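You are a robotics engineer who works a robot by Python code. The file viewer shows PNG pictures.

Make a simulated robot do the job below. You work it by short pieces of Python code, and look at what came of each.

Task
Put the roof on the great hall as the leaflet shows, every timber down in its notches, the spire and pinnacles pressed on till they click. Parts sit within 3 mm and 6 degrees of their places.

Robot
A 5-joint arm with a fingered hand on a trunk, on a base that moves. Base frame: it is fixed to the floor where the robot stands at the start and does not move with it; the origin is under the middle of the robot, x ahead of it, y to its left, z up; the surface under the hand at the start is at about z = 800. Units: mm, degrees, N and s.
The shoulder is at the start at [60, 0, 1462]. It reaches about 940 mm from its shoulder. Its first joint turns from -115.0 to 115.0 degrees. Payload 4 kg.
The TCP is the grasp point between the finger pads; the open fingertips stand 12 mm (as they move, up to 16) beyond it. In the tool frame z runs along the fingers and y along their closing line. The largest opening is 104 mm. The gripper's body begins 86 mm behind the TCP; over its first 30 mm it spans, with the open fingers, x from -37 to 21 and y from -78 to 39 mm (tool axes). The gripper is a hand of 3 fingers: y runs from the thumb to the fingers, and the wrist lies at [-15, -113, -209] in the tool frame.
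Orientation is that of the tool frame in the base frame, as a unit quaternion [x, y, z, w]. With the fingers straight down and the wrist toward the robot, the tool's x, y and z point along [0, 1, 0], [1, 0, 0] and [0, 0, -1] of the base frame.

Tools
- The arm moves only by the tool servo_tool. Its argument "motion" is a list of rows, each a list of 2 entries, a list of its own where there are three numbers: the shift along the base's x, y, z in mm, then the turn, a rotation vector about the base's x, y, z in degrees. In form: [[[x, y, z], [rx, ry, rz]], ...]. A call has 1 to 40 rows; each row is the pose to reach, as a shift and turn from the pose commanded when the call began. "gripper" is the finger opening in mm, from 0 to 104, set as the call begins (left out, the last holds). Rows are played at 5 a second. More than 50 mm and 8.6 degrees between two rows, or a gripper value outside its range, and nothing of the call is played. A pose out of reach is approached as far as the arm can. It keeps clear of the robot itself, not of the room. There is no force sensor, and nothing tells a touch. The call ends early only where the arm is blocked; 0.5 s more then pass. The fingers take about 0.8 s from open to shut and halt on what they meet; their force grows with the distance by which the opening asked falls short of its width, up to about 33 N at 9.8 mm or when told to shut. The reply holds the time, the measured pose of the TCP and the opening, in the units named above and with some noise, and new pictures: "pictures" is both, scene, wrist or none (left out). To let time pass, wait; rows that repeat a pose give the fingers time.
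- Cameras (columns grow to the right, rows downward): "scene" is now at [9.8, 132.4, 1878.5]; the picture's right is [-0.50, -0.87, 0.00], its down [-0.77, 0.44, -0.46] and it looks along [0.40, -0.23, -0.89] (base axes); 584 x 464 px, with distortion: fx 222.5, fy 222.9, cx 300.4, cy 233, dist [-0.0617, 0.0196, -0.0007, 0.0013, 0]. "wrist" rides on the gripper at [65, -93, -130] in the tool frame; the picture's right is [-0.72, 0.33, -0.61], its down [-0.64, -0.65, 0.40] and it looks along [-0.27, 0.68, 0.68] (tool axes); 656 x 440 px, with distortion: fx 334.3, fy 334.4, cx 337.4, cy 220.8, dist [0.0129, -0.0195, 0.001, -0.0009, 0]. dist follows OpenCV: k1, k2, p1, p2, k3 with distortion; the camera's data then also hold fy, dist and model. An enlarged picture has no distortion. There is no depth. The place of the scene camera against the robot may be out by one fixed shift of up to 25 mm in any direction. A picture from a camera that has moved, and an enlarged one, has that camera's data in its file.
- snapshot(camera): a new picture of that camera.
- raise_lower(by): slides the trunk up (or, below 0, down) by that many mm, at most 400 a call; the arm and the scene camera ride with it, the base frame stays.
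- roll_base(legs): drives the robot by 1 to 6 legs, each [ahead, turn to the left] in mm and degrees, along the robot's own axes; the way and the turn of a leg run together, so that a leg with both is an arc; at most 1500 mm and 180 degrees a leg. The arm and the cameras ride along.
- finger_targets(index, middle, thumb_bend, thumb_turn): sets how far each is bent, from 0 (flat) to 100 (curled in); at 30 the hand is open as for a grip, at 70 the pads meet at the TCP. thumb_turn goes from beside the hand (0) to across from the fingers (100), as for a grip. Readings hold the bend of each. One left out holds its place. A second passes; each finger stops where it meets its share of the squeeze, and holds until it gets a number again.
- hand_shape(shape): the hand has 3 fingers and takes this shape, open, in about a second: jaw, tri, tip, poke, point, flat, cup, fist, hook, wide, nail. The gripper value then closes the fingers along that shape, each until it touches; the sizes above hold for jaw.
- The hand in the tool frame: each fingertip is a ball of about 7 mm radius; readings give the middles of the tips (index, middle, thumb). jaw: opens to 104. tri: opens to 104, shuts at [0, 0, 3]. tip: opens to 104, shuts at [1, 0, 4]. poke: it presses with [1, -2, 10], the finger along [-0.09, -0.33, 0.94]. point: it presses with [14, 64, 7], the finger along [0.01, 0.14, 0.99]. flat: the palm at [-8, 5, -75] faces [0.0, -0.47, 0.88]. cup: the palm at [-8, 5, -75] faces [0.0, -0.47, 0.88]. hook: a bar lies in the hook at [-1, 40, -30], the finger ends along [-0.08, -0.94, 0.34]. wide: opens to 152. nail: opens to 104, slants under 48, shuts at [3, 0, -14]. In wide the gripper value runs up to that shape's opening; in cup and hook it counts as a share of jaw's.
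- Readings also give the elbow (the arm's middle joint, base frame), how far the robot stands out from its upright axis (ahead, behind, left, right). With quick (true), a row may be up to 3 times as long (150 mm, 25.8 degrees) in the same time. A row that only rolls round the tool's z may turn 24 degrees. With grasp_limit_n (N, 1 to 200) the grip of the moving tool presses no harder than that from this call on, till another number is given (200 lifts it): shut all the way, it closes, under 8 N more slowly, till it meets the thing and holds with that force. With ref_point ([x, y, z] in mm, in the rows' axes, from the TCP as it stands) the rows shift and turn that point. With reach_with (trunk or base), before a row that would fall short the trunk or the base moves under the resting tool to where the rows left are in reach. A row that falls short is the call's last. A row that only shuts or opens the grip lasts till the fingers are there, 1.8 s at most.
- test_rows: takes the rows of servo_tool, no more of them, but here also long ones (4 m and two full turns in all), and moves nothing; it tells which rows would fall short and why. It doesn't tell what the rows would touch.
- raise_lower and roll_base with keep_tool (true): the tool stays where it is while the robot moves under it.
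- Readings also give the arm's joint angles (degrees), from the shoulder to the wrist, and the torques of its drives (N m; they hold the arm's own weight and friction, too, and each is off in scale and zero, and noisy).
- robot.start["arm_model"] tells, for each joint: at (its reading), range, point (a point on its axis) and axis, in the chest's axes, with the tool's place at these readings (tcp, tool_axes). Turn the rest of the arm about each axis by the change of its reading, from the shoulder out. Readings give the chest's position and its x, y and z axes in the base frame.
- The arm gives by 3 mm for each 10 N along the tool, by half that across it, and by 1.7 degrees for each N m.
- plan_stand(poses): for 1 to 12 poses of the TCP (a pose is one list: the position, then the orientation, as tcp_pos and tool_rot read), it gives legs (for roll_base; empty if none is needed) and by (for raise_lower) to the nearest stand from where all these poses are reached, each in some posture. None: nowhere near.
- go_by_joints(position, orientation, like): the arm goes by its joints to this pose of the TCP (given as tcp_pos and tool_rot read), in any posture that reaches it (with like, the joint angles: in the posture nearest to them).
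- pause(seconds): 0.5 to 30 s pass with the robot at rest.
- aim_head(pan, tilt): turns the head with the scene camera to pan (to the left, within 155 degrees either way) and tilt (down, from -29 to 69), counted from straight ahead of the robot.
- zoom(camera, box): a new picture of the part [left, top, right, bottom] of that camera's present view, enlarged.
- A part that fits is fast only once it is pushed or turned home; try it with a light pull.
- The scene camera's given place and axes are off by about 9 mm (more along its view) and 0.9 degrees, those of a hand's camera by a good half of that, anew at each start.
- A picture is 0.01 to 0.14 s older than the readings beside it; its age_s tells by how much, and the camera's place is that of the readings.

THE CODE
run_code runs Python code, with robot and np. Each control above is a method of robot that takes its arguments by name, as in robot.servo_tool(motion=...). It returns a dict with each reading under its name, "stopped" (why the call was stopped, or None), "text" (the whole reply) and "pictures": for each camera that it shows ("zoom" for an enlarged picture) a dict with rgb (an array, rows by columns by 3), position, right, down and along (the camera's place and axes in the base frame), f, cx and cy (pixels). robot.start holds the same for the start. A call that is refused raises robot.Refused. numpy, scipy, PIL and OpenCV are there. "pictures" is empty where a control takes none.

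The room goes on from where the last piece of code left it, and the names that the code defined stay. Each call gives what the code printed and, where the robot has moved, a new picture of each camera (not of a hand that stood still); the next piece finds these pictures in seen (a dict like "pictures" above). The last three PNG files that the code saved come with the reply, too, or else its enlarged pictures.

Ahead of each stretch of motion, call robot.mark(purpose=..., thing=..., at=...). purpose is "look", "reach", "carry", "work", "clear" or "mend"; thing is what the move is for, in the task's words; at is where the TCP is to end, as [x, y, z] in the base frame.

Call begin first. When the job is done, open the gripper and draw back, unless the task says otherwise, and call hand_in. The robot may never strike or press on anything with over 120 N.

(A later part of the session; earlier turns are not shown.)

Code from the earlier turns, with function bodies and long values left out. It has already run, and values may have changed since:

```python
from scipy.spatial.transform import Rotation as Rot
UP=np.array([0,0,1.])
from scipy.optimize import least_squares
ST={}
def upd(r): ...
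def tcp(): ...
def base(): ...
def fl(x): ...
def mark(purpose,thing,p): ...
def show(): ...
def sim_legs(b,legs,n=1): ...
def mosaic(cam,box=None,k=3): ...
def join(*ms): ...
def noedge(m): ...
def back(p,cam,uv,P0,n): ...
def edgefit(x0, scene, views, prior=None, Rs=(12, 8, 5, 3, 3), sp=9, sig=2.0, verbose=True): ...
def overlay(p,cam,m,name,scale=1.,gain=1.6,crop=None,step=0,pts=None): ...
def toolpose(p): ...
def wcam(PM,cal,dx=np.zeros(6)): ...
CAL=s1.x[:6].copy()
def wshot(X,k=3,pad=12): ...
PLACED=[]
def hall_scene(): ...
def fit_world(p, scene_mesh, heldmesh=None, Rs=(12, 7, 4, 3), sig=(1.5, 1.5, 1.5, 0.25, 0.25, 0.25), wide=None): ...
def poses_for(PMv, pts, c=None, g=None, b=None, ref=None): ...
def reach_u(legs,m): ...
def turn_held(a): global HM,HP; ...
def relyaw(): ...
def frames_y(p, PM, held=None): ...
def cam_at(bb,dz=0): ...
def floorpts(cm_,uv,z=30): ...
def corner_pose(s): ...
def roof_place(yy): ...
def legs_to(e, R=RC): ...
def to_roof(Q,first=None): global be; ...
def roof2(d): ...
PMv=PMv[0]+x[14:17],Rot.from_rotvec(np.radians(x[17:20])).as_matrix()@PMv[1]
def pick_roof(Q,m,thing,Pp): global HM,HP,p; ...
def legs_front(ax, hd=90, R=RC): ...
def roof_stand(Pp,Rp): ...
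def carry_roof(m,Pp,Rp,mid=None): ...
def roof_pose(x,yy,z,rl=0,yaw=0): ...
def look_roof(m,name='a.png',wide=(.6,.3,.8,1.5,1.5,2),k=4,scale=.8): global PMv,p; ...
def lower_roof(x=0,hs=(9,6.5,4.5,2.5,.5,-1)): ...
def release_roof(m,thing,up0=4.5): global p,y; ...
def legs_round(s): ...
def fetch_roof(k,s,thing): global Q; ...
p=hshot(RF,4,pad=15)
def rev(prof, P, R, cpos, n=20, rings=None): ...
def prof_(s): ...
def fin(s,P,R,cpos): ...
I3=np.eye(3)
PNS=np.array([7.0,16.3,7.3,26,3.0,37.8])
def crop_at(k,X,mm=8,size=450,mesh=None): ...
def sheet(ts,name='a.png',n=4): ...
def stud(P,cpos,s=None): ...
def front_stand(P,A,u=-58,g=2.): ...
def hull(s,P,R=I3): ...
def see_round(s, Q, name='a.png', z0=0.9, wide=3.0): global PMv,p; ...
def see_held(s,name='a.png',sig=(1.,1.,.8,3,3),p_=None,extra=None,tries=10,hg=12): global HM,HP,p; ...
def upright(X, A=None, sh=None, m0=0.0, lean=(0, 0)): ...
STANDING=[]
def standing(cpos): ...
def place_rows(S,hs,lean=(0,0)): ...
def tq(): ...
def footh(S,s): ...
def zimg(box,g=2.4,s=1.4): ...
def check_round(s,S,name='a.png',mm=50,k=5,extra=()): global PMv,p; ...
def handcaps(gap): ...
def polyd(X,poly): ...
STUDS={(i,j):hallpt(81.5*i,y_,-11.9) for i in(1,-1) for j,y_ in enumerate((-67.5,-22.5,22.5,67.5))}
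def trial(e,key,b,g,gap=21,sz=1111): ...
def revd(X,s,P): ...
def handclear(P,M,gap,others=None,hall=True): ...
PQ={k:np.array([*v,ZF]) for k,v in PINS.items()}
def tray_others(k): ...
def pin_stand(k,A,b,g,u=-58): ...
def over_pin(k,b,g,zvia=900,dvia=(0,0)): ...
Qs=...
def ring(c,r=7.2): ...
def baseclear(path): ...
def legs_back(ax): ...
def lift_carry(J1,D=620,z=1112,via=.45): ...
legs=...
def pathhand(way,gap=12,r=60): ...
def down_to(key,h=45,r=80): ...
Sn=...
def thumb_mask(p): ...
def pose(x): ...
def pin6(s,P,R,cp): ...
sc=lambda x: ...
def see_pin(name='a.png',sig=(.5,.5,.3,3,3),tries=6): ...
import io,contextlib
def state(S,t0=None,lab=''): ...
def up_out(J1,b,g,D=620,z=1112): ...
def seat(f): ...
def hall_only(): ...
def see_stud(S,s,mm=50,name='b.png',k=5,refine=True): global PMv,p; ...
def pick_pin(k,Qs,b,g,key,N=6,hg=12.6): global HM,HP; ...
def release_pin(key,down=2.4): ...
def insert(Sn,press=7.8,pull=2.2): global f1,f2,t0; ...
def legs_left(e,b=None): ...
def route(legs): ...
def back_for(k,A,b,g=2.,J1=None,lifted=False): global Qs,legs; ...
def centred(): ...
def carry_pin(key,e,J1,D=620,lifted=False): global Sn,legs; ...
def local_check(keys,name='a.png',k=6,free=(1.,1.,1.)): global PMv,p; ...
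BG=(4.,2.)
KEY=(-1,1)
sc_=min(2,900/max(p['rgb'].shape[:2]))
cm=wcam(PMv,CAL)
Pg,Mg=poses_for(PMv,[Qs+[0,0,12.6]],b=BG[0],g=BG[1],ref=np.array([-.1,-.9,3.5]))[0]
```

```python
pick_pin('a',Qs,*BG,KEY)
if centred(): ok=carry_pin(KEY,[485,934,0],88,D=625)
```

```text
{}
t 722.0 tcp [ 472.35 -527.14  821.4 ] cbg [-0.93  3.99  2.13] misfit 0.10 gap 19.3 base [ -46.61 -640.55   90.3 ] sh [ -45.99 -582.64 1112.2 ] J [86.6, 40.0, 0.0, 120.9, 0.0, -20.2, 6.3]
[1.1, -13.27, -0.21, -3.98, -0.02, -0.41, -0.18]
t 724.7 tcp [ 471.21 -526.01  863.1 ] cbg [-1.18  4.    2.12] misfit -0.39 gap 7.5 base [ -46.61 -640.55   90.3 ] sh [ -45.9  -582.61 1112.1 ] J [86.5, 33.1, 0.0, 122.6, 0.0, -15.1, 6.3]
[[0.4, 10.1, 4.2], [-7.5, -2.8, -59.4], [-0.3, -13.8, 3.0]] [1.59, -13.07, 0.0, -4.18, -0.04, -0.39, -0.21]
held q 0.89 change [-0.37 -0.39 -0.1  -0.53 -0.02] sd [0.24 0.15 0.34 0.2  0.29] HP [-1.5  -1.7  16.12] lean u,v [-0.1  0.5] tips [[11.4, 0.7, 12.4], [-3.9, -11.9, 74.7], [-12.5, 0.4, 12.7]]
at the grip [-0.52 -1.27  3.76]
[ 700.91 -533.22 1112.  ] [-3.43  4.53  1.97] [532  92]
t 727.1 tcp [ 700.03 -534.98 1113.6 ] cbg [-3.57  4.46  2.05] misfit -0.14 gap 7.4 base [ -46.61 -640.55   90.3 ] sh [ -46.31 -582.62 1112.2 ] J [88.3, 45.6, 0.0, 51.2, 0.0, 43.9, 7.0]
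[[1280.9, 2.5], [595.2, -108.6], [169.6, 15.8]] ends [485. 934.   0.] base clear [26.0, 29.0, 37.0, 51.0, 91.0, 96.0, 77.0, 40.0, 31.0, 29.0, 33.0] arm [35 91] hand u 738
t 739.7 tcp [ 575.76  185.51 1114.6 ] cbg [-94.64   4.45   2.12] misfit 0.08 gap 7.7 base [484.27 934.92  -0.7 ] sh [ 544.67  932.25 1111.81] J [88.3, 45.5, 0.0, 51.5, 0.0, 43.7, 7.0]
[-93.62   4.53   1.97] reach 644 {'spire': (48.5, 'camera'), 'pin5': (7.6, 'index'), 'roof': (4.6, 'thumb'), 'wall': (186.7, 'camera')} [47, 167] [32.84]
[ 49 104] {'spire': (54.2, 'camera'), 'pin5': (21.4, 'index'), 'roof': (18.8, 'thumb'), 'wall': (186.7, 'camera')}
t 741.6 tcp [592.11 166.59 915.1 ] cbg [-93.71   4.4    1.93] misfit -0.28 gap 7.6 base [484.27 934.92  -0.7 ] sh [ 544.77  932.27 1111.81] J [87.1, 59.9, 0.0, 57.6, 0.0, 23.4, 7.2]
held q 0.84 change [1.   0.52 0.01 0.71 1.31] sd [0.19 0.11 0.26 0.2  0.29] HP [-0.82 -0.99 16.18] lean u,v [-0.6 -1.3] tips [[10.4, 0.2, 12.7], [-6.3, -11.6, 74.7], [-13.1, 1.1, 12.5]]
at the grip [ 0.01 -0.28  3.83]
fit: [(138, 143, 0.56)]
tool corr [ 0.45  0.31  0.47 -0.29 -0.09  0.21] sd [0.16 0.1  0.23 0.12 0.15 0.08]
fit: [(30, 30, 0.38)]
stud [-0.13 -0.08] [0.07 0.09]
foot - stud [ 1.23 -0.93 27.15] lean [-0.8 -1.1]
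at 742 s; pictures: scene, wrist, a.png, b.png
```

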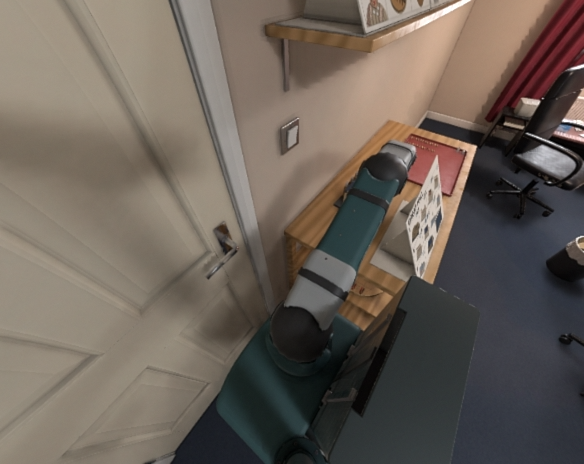

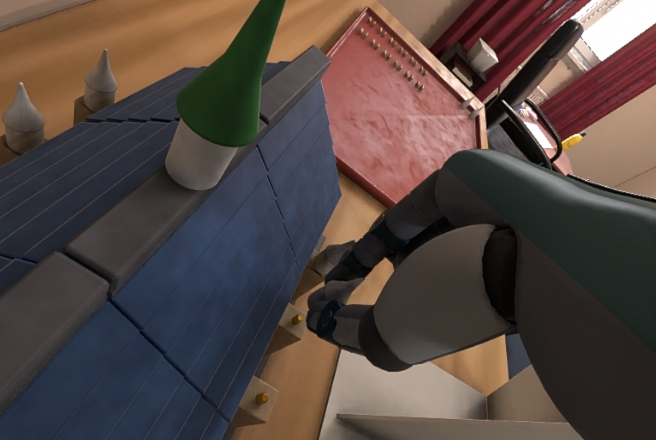

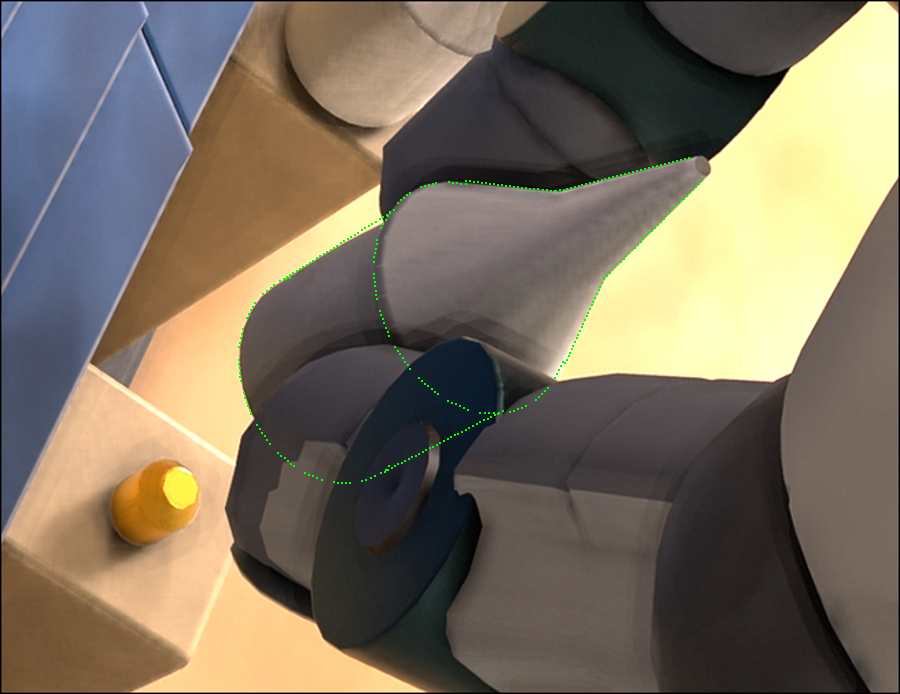

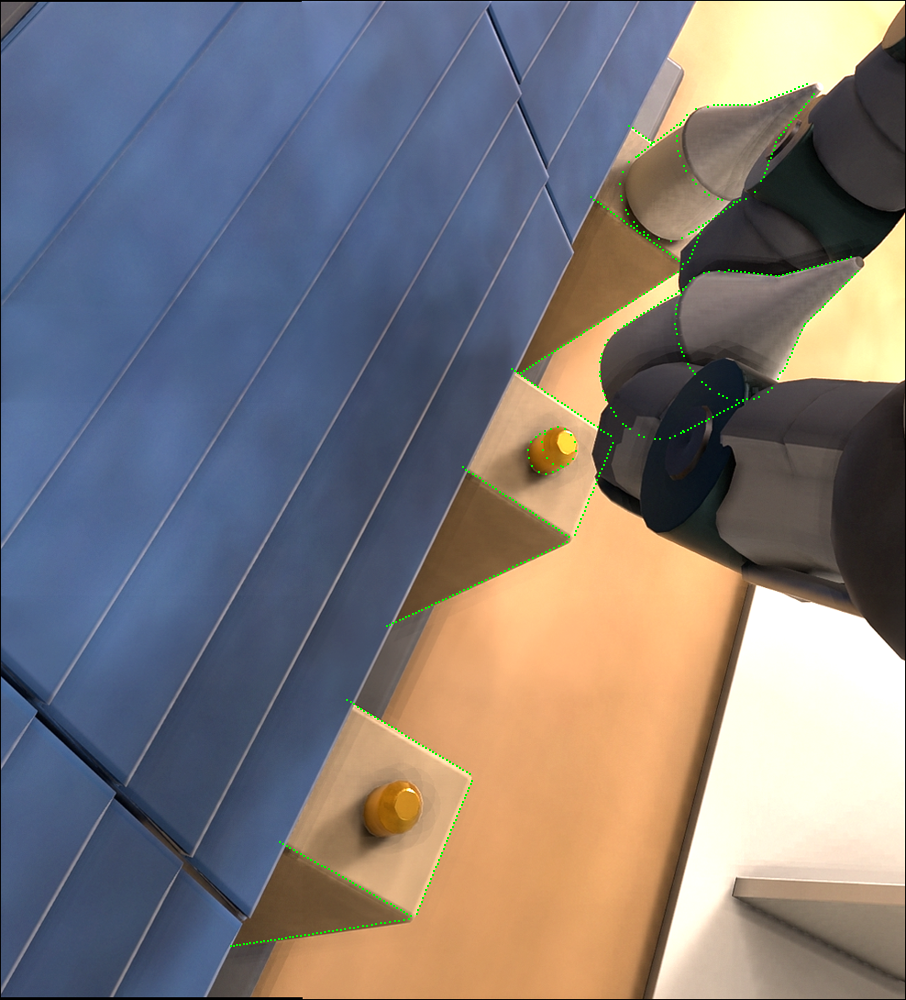

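```python
zimg([150,130,250,200],g=2.2,s=1.5).save('c.png')
ok=insert(Sn,pull=1.6);print(ok)
if ok: release_pin(KEY)
```

```text
t 742.7 tcp [590.3 166.4 898.2] cbg [-92.45   3.74   3.12] misfit 0.19 gap 7.2 base [484.27 934.92  -0.7 ] sh [ 544.8   932.17 1111.8 ] J [87.1, 60.8, 0.0, 59.3, 0.0, 19.7, 5.7]
above foot [-0.7  -0.74  9.58] lean [0.3 0.4] HP [-1.17 -0.95 16.2 ] force [0. 0. 0.] gap 7.2
t 744.0 tcp [592.61 167.04 888.9 ] cbg [-93.03   4.06   2.82] misfit -0.18 gap 7.2 base [484.27 934.92  -0.7 ] sh [ 544.8   932.17 1111.8 ] J [87.1, 61.6, 0.0, 59.1, 0.0, 19.3, 6.3]
on foot [ 0.03 -0.19  0.93] lean [0.2 0.1] HP [-1.3  -0.87 16.22] force [1.3 0.  0.1] gap 7.2
t 744.9 tcp [591.48 167.77 886.2 ] cbg [-92.93   4.1    3.05] misfit 0.04 gap 7.3 base [484.27 934.92  -0.7 ] sh [ 544.38  933.3  1111.11] J [87.1, 62.0, 0.0, 58.9, 0.0, 18.9, 6.3]
pressed foot [-0.56 -0.92 -1.25] lean [0.1 0.3] HP [-1.57 -0.46 15.87] force [7.5 6.7 5.5] gap 7.3
t 745.7 tcp [591.64 167.92 888.  ] cbg [-92.91   4.14   2.58] misfit 0.17 gap 7.2 base [484.27 934.92  -0.7 ] sh [ 544.49  931.77 1111.  ] J [87.1, 61.7, 0.0, 59.0, 0.0, 19.4, 6.3]
pulled foot [-0.24 -0.38 -0.33] lean [0.3 0.8] HP [-1.31 -0.82 16.06] force [-1.1 -1.9 -0.4] gap 7.2
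seat -0.25 0.09 pull -1.5
True
t 746.0 tcp [591.57 167.79 887.9 ] cbg [-92.92   4.15   2.7 ] misfit 0.18 gap 7.2 base [484.27 934.92  -0.7 ] sh [ 544.44  931.97 1111.1 ] J [87.1, 61.7, 0.0, 59.0, 0.0, 19.3, 6.3]
t 748.3 tcp [591.5  167.67 935.1 ] cbg [-92.92   4.15   2.7 ] misfit 0.19 gap 18.6 base [484.27 934.92  -0.7 ] sh [ 544.44  931.97 1111.11] J [87.1, 57.6, 0.0, 58.9, 0.0, 23.6, 6.3]
(-1, 1) [ 0.04 -0.02 -0.84 -1.64 -1.  ] height if on the stud axis -0.85
(-1, 0) [-0.53 -0.39  0.37  0.38  0.97] height if on the stud axis 1.10
at 748 s; pictures: scene, wrist, c.png, b.png, a.png
```

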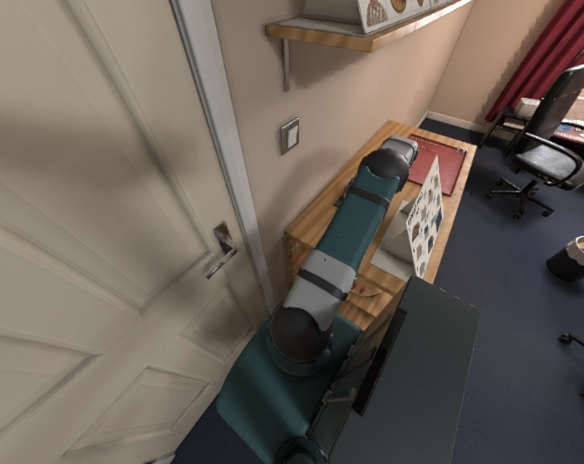

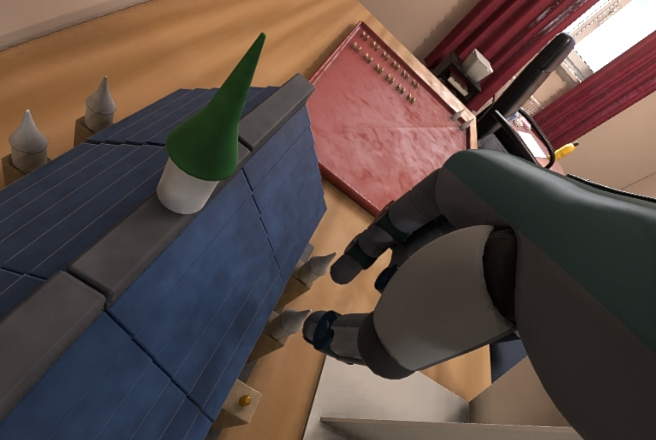

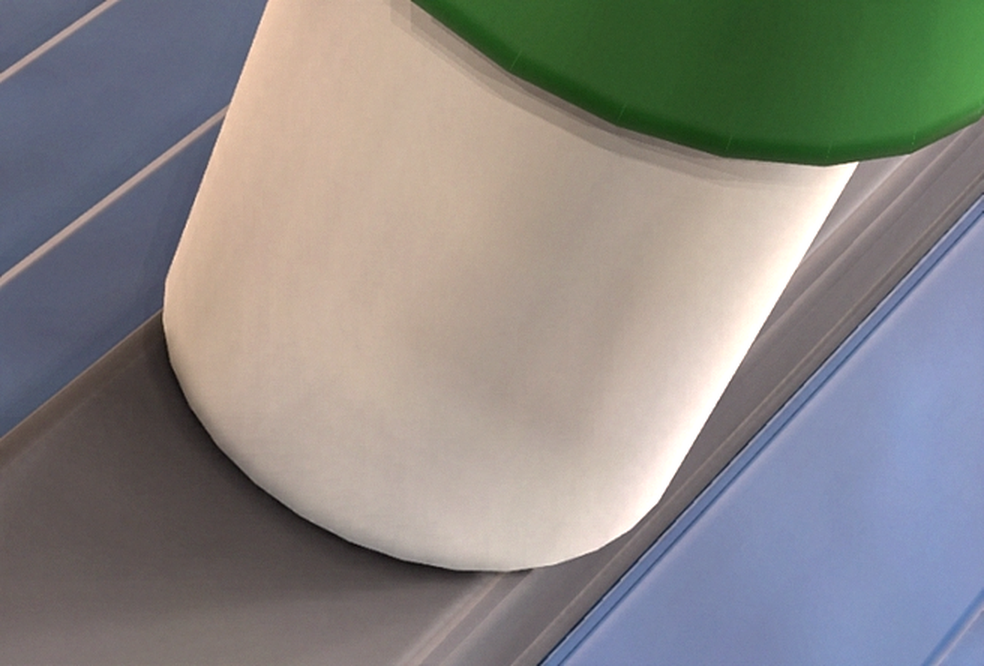

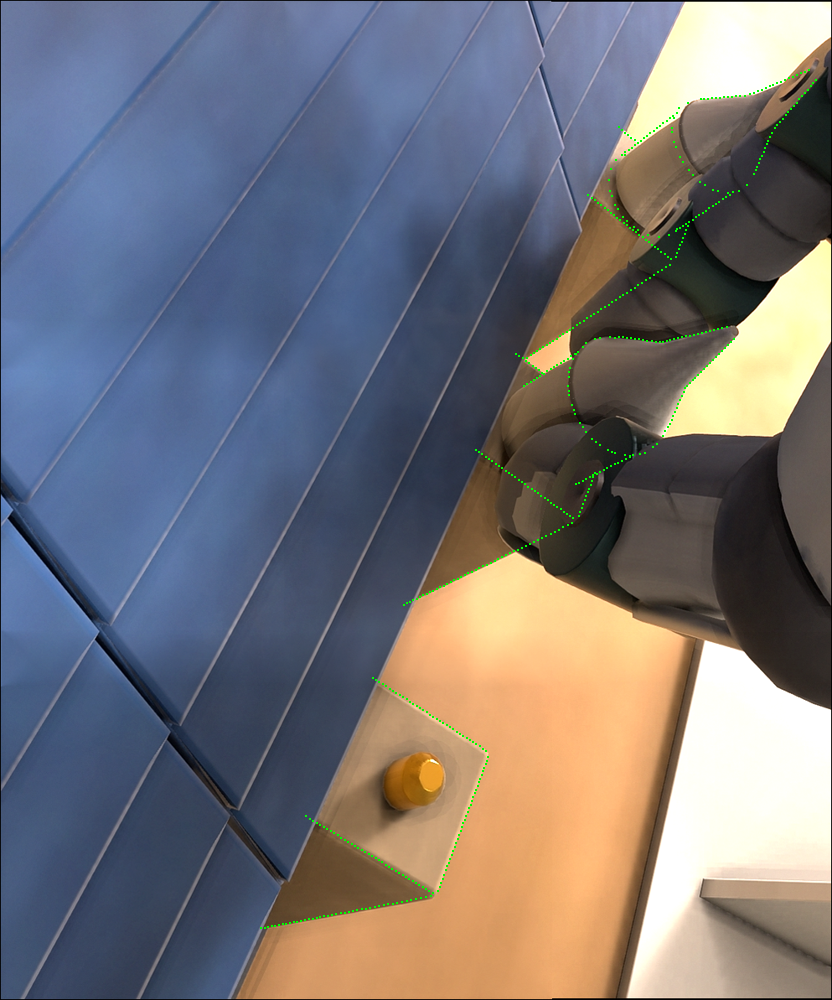

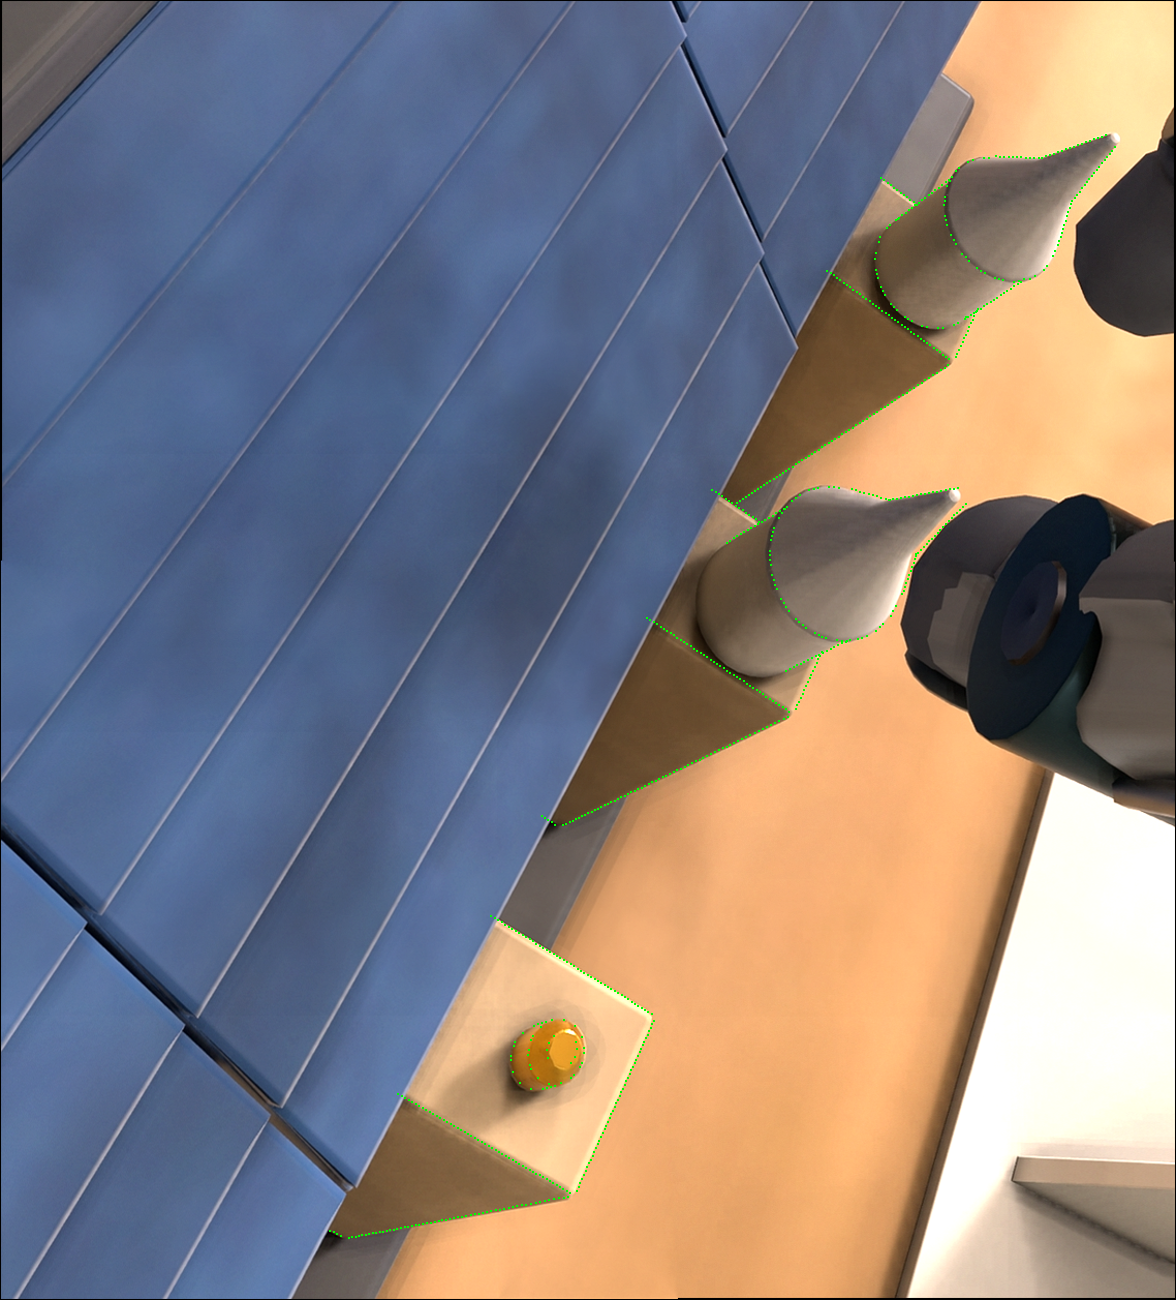

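```python
cm=wcam(PMv,CAL);R_=lambda x:Rot.from_rotvec(np.radians([-x[4],x[3],0])).as_matrix()
q=dict(p);q['mask']=np.zeros_like(p['mask']);ts=[]
for key in((-1,0),(-1,1)):
    S=STUDS[key];sc=lambda x:fin(PNS,S+x[:3],R_(x),cm[0]);x0=np.array([0,0,0,.35,.85])
    for sg in([.05,.05,2,.5,.5],[1,1,.05,.5,.5]):
        x,sd=edgefit(x0,sc,[(q,lambda x:cm)],prior=lambda x:(x-x0)/sg,Rs=(10,6,4,3),sp=4);print(key,x,sd)
    ts+=[crop_at((p,cm),S+[0,0,5],mm=14,size=900,mesh=fin(PNS,S,I3,cm[0]))]
sheet(ts,n=2)
```

```text
fit: [(151, 151, 0.67)]
(-1, 0) [-0.09  0.04  1.06  0.01  1.17] [0.04 0.05 0.14 0.17 0.29]
fit: [(150, 150, 0.26)]
(-1, 0) [-0.65 -0.63  0.    0.33  0.85] [0.06 0.09 0.05 0.16 0.25]
fit: [(162, 163, 0.34)]
(-1, 1) [-0.   -0.    0.03  0.57  1.07] [0.04 0.04 0.14 0.15 0.19]
fit: [(162, 163, 0.34)]
(-1, 1) [-0.01 -0.02 -0.    0.57  1.08] [0.05 0.06 0.05 0.14 0.17]
at 748 s; pictures: a.png
```

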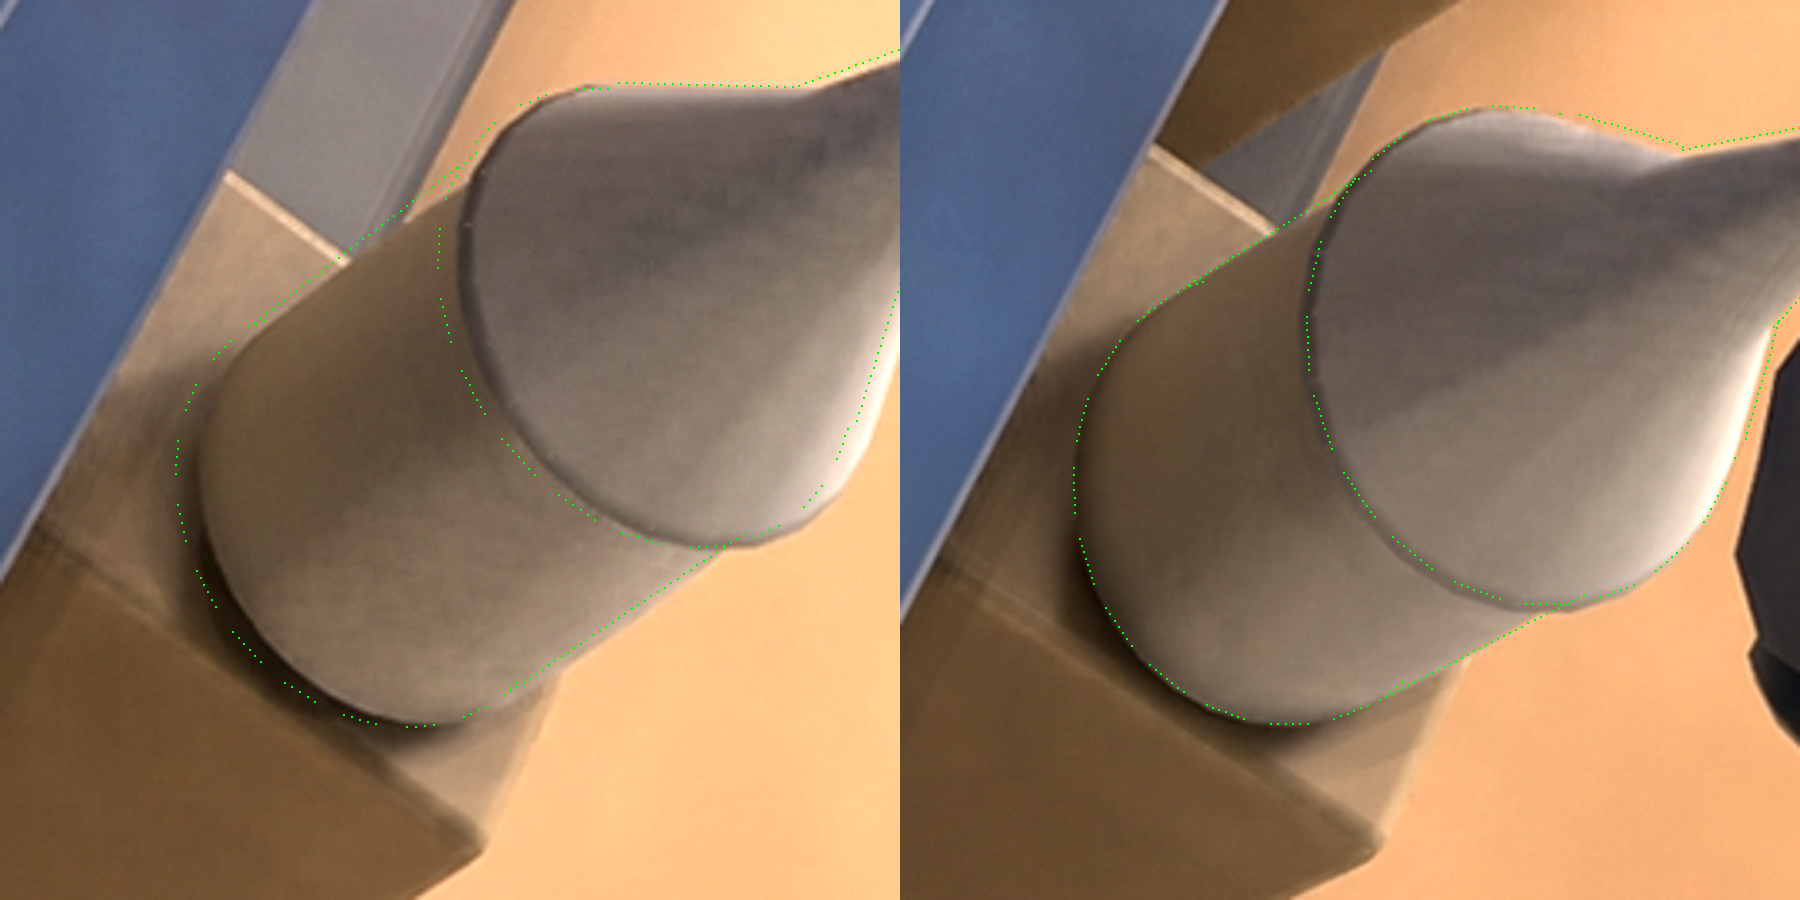

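```python
OBS={(-1,0):[],(-1,1):[],(-1,2):[],(-1,3):[],(1,0):[],(1,1):[],(1,2):[],(1,3):[]}
def rays(keys,name='a.png',k=6,store=True):
    # sideways offset each pinnacle seems to have if it is taken to be fully down, and the direction it is seen from
    global p,PMv
    X=np.concatenate([np.r_[hull(PNS,STUDS[q]),[STUDS[q]+[a,b_,c_] for a in(-25,25) for b_ in(-25,60) for c_ in(0,-45)]] for q in keys]);p=wshot(X,k,pad=10);cp=wcam(toolpose(p),CAL)[0]
    fr=[S for q,S in STUDS.items() if not any(np.linalg.norm(S-s[1])<3 for s in STANDING)];env=join(hall_only(),noedge(join(*standing(cp))),*[stud(S,cp) for S in fr])
    with contextlib.redirect_stdout(io.StringIO()): PMv=fit_world(p,env,Rs=(18,12,7,4,3),sig=(2,2,1.2,.2,.2,.25))
    cm=wcam(PMv,CAL);ms=[];roofs=noedge(join(*PLACED[-3:]))
    for q in keys:
        S=STUDS[q];x0=np.array([0,0,0,.35,.85]);oth=[noedge(fin(s,P,R,cm[0])) for s,P,R in STANDING if np.linalg.norm(P-S)>3];sc=lambda x:join(fin(PNS,S+x[:3],R_(x),cm[0]),roofs,*oth)
        x,sd=edgefit(x0,sc,[(p,lambda x:cm)],prior=lambda x:(x-x0)/[1.5,1.5,.02,.4,.4],Rs=(12,7,4,3),sp=4,verbose=False);d=cm[0]-S;print(q,'offset',x[:2],'sd',sd[:2],'seen from',(d[:2]/d[2]).round(2));ms.append(fin(PNS,S+x[:3],R_(x),cm[0]))
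        if store: OBS[q].append((x[:2],d[:2]/d[2]))
    overlay(p,cm,join(hall_only(),*ms),name,min(2,1300/max(p['rgb'].shape[:2])),gain=1.7)
rays([(-1,0),(-1,1)],'b.png')
BG=(5.,2.);KEY=(-1,2);mark('reach','pinnacle',PQ['c']+[0,0,16.5])
if up_out(88,*BG) is not None: rays([(-1,0),(-1,1)])
```

```text
(-1, 0) offset [-0.66 -0.65] sd [0.06 0.08] seen from [0.35 0.72]
(-1, 1) offset [-0.02 -0.03] sd [0.05 0.05] seen from [0.34 0.49]
[51 96] {'spire': (63.2, 'thenar'), 'pin5': (34.0, 'index'), 'pin6': (27.0, 'thumb'), 'roof': (39.3, 'thumb'), 'wall': (187.5, 'camera')}
t 750.1 tcp [ 580.31  187.81 1112.7 ] cbg [-94.88   4.66   1.96] misfit -0.29 gap 18.6 base [484.27 934.92  -0.7 ] sh [ 544.46  931.87 1111.2 ] J [87.9, 44.4, 0.0, 53.5, 0.0, 42.9, 7.6]
(-1, 0) offset [-0.31 -0.15] sd [0.1  0.13] seen from [0.15 0.42]
(-1, 1) offset [0.11 0.06] sd [0.09 0.11] seen from [0.15 0.3 ]
at 750 s; pictures: scene, wrist, b.png, a.png
```

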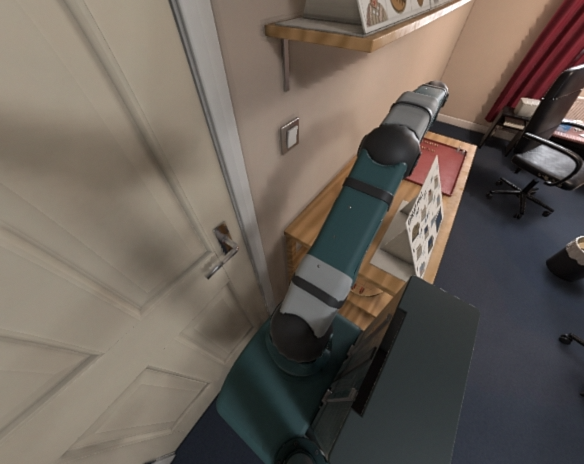

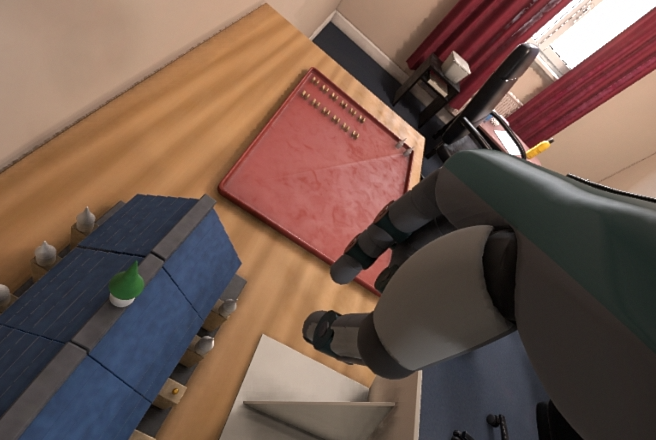

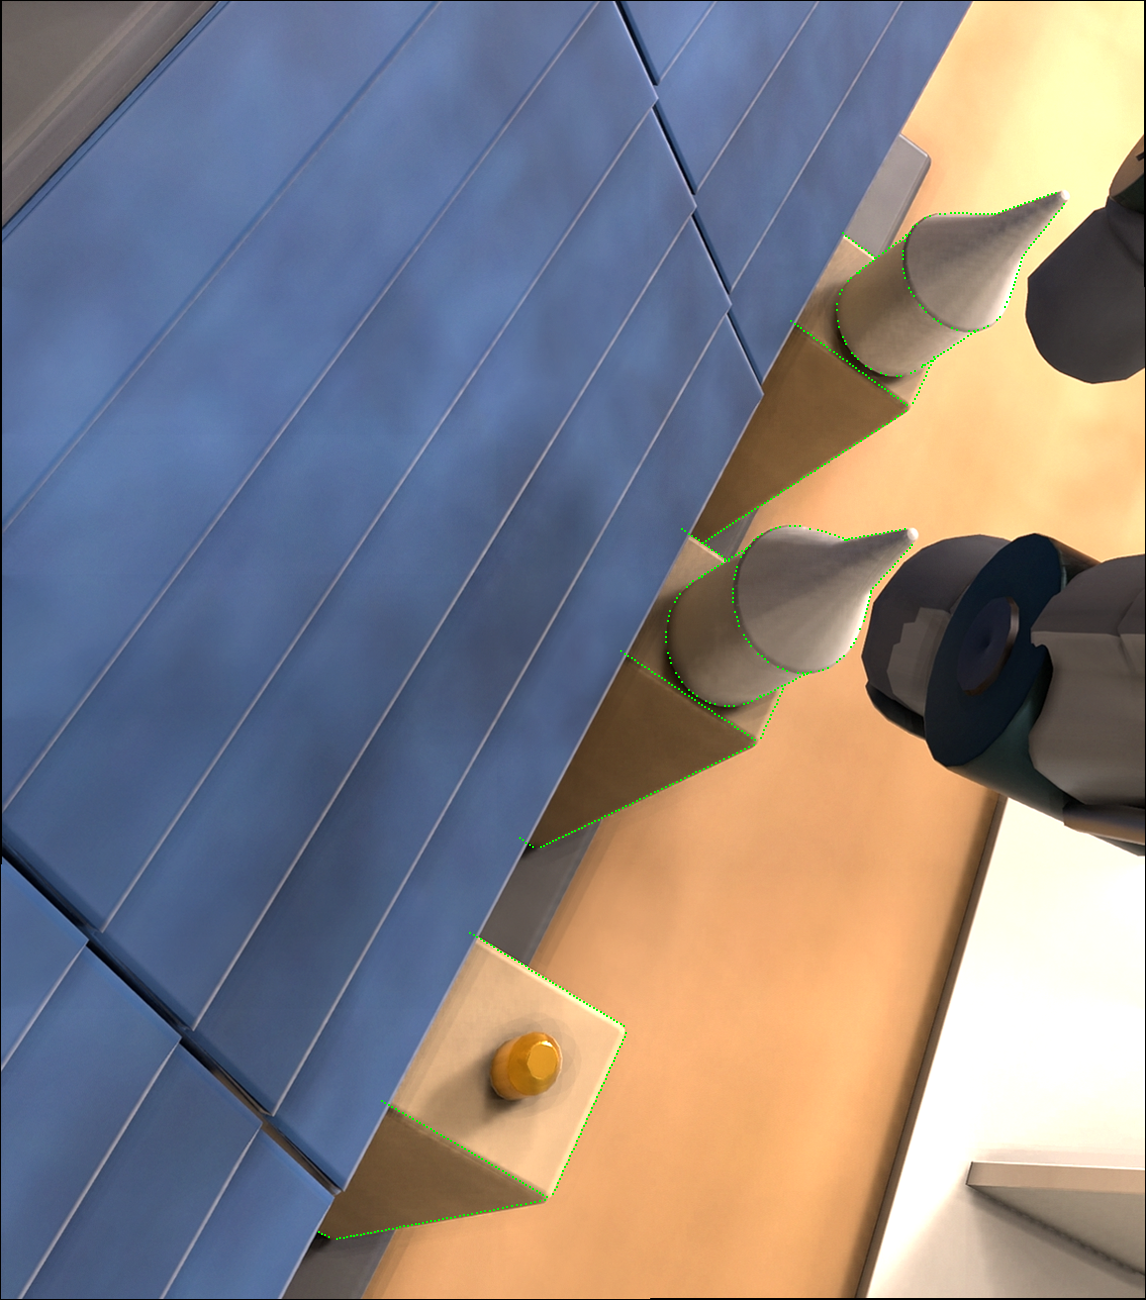

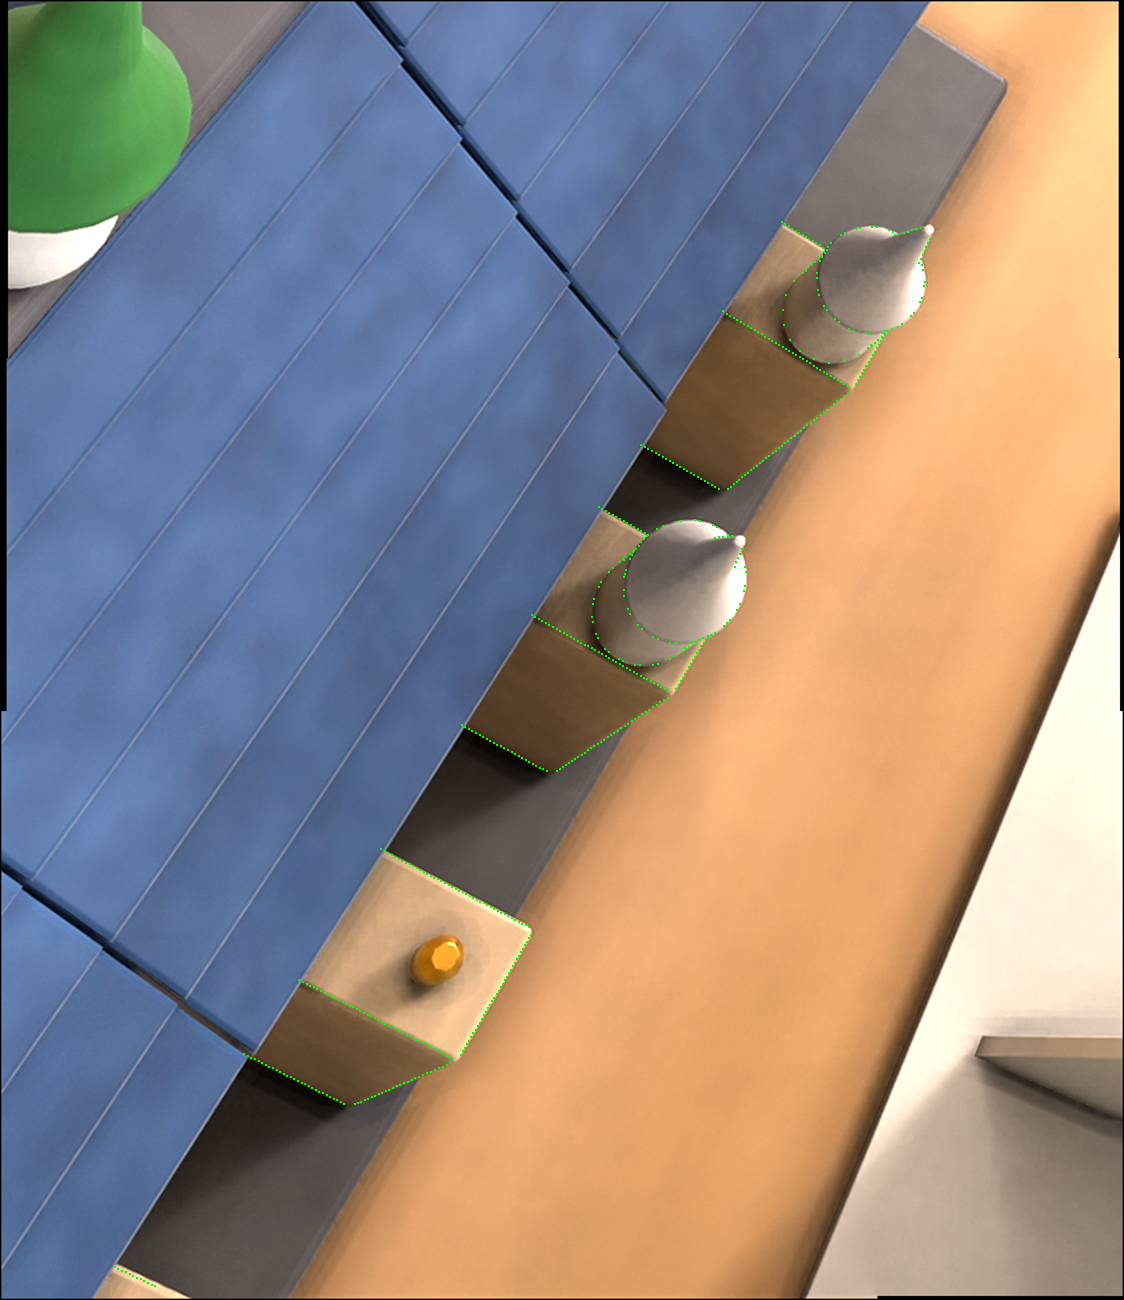

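```python
rays([(1,0),(1,1),(1,2)],'a.png')
ps=mosaic('scene',[330,160,427,237],6);overlay(ps,None,None,'b.png',2.2,gain=2)
```

```text
(1, 0) offset [-0.13  0.11] sd [0.08 0.1 ] seen from [-0.28  0.44]
(1, 1) offset [-0.16  0.12] sd [0.08 0.08] seen from [-0.29  0.32]
(1, 2) offset [-0.23  0.02] sd [0.08 0.09] seen from [-0.29  0.2 ]
at 750 s; pictures: a.png, b.png
```

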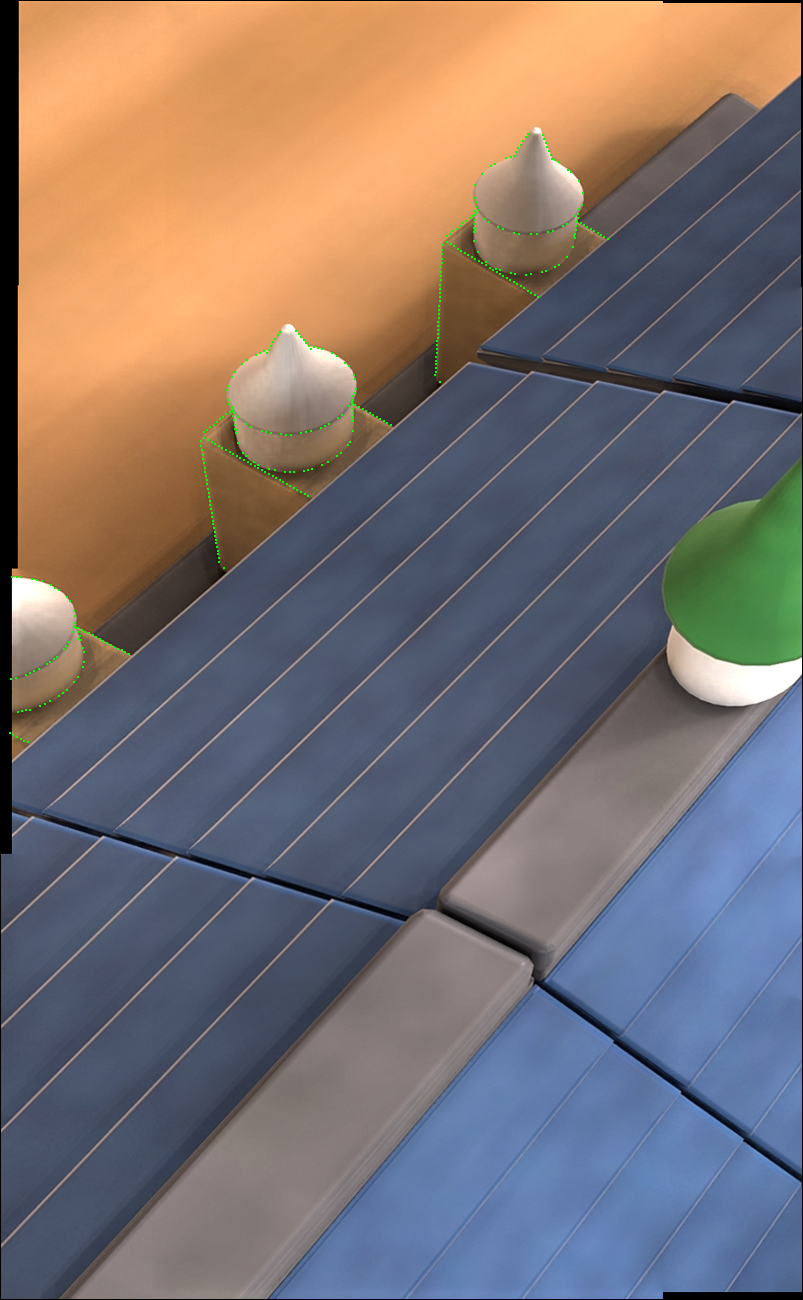

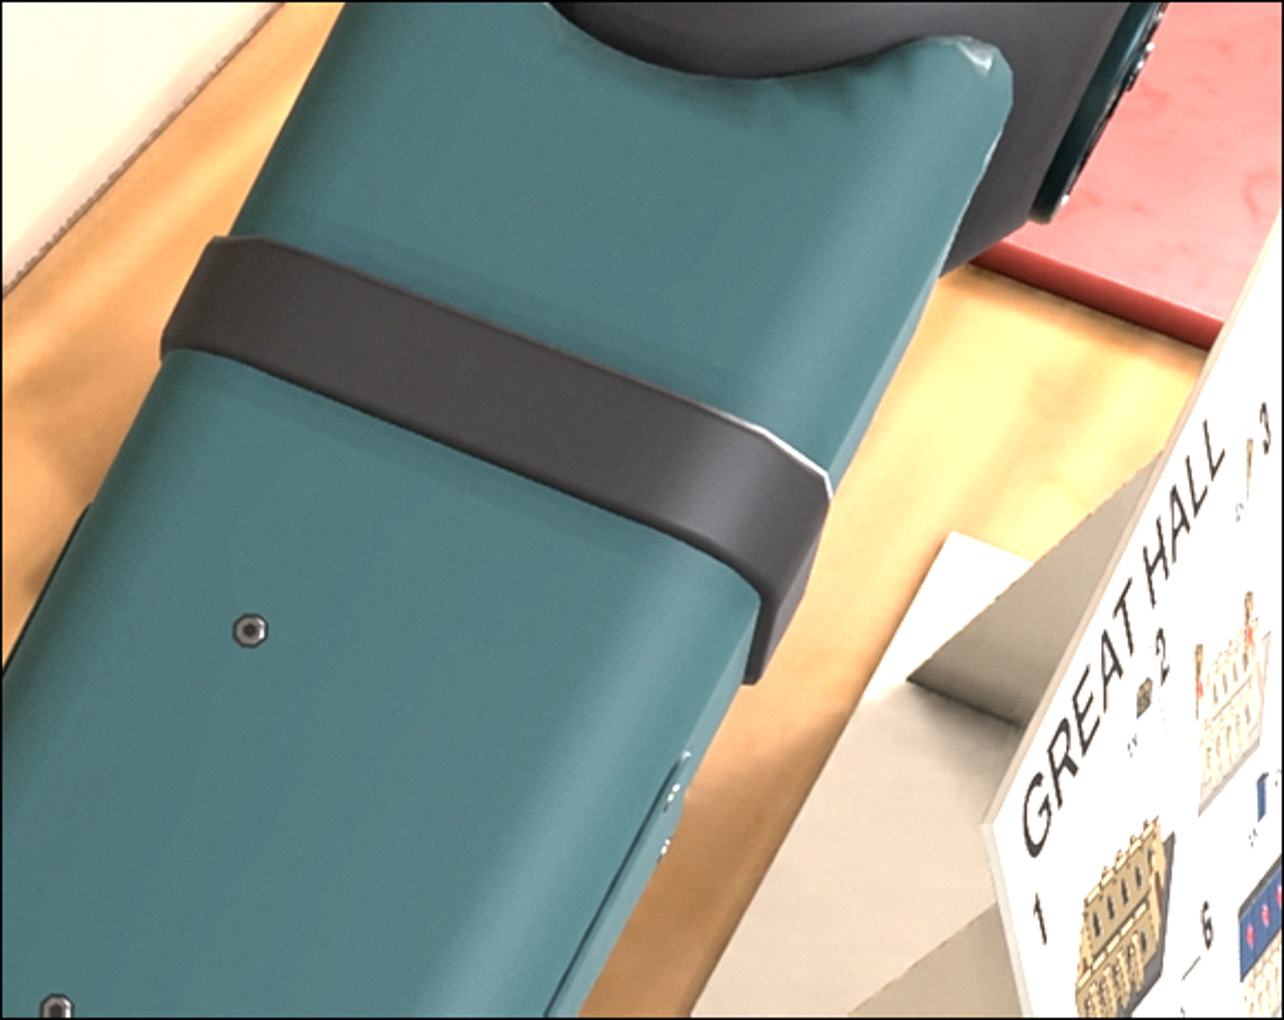

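```python
def back_for(k,A,b,g=2.,J1=None,lifted=False,zvia=935):
    global Qs,legs
    mark('reach','pinnacle',PQ[k]+[0,0,16.5]);ax,M_=pin_stand(k,A,b,g)
    if not lifted and up_out(J1 or 90-A,b,g) is None: return
    legs=legs_back(ax)
    if not route(legs): return
    r=upd(robot.roll_base(legs=legs));show()
    if r['stopped']: print(r['stopped']);return
    P=tcp()[0]
    if over_pin(k,b,g,zvia=zvia,dvia=(P-PQ[k])[:2]*.12) is not None: Qs=see_round(PNS,PQ[k],z0=0);return True
def legs_left(e,b=None):
    b=base() if b is None else b;e=np.array(e,float);L=lambda x:[[x[0],x[1]],[x[2],x[3]],[x[4],x[5]]];c0=min(25,baseclear(e)[0]-.5);c1=min(34,baseclear(b)[0])
    def f(x):
        S_=sim_legs(b,L(x));cl=baseclear(sim_legs(b,L(x),10))
        return np.r_[(S_[-1,:2]-e[:2])*10,(S_[-1,2]-e[2])*40,(S_[1,0]+62)*.5,(S_[2,0]-305)*.05,np.minimum(cl[2:8]-c1,0)*1.5,np.minimum(cl[8:14]-34,0)*1.5,np.minimum(cl[14:]-c0,0)*1.5,(x[2]/np.radians(-x[3])-365)*.05,(x[5]-e[2])*.6]
    return [fl(l) for l in L(least_squares(f,[575-b[1],0,570,-90,e[0]-305,e[2]]).x)]
ax,M_=pin_stand('c',30,*BG);print(np.round(legs_back(ax),1).tolist())
if abs(legs_back(ax)[2][0])<1500: ok=back_for('c',30,*BG,lifted=True)
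```

```text
c c 23.7 stand [ -58.   -845.64] D 358 {'pin0': (4.4, 'index')}
[[-180.1, 0.7], [-577.0, 90.4], [-1413.8, -0.3]]
c c 23.7 stand [ -58.   -845.64] D 358 {'pin0': (4.4, 'index')}
[[-180.1, 0.7], [-577.0, 90.4], [-1413.8, -0.3]] ends [ -58.02 -845.64   90.  ] base clear [33.0, 34.0, 34.0, 35.0, 36.0, 38.0, 40.0, 40.0, 38.0, 37.0, 91.0] arm [33 91] hand u 734
t 762.0 tcp [ 656.52 -754.91 1114.  ] cbg [-5.14  4.89  1.99] misfit 0.27 gap 18.6 base [ -88.33 -843.38   88.6 ] sh [ -87.22 -785.31 1110.72] J [87.9, 44.3, 0.0, 53.7, 0.0, 42.9, 7.7]
c 22.0 [590 142]
t 764.8 tcp [ 347.6  -528.22  856.6 ] cbg [22.15  4.92  1.91] misfit 0.09 gap 18.6 base [ -88.23 -843.35   88.5 ] sh [ -87.42 -784.95 1110.71] J [60.4, 32.9, 0.0, 125.2, 0.0, -17.3, 7.8]
q 0.72 part [ 347.59 -526.64  804.31] sd [0.26 0.04 0.43] tips from part [[2.1, 19.5, -48.3], [-6.3, -1.9, -100.1], [2.5, -15.9, -48.6]]
at 765 s; pictures: scene, wrist, a.png
```

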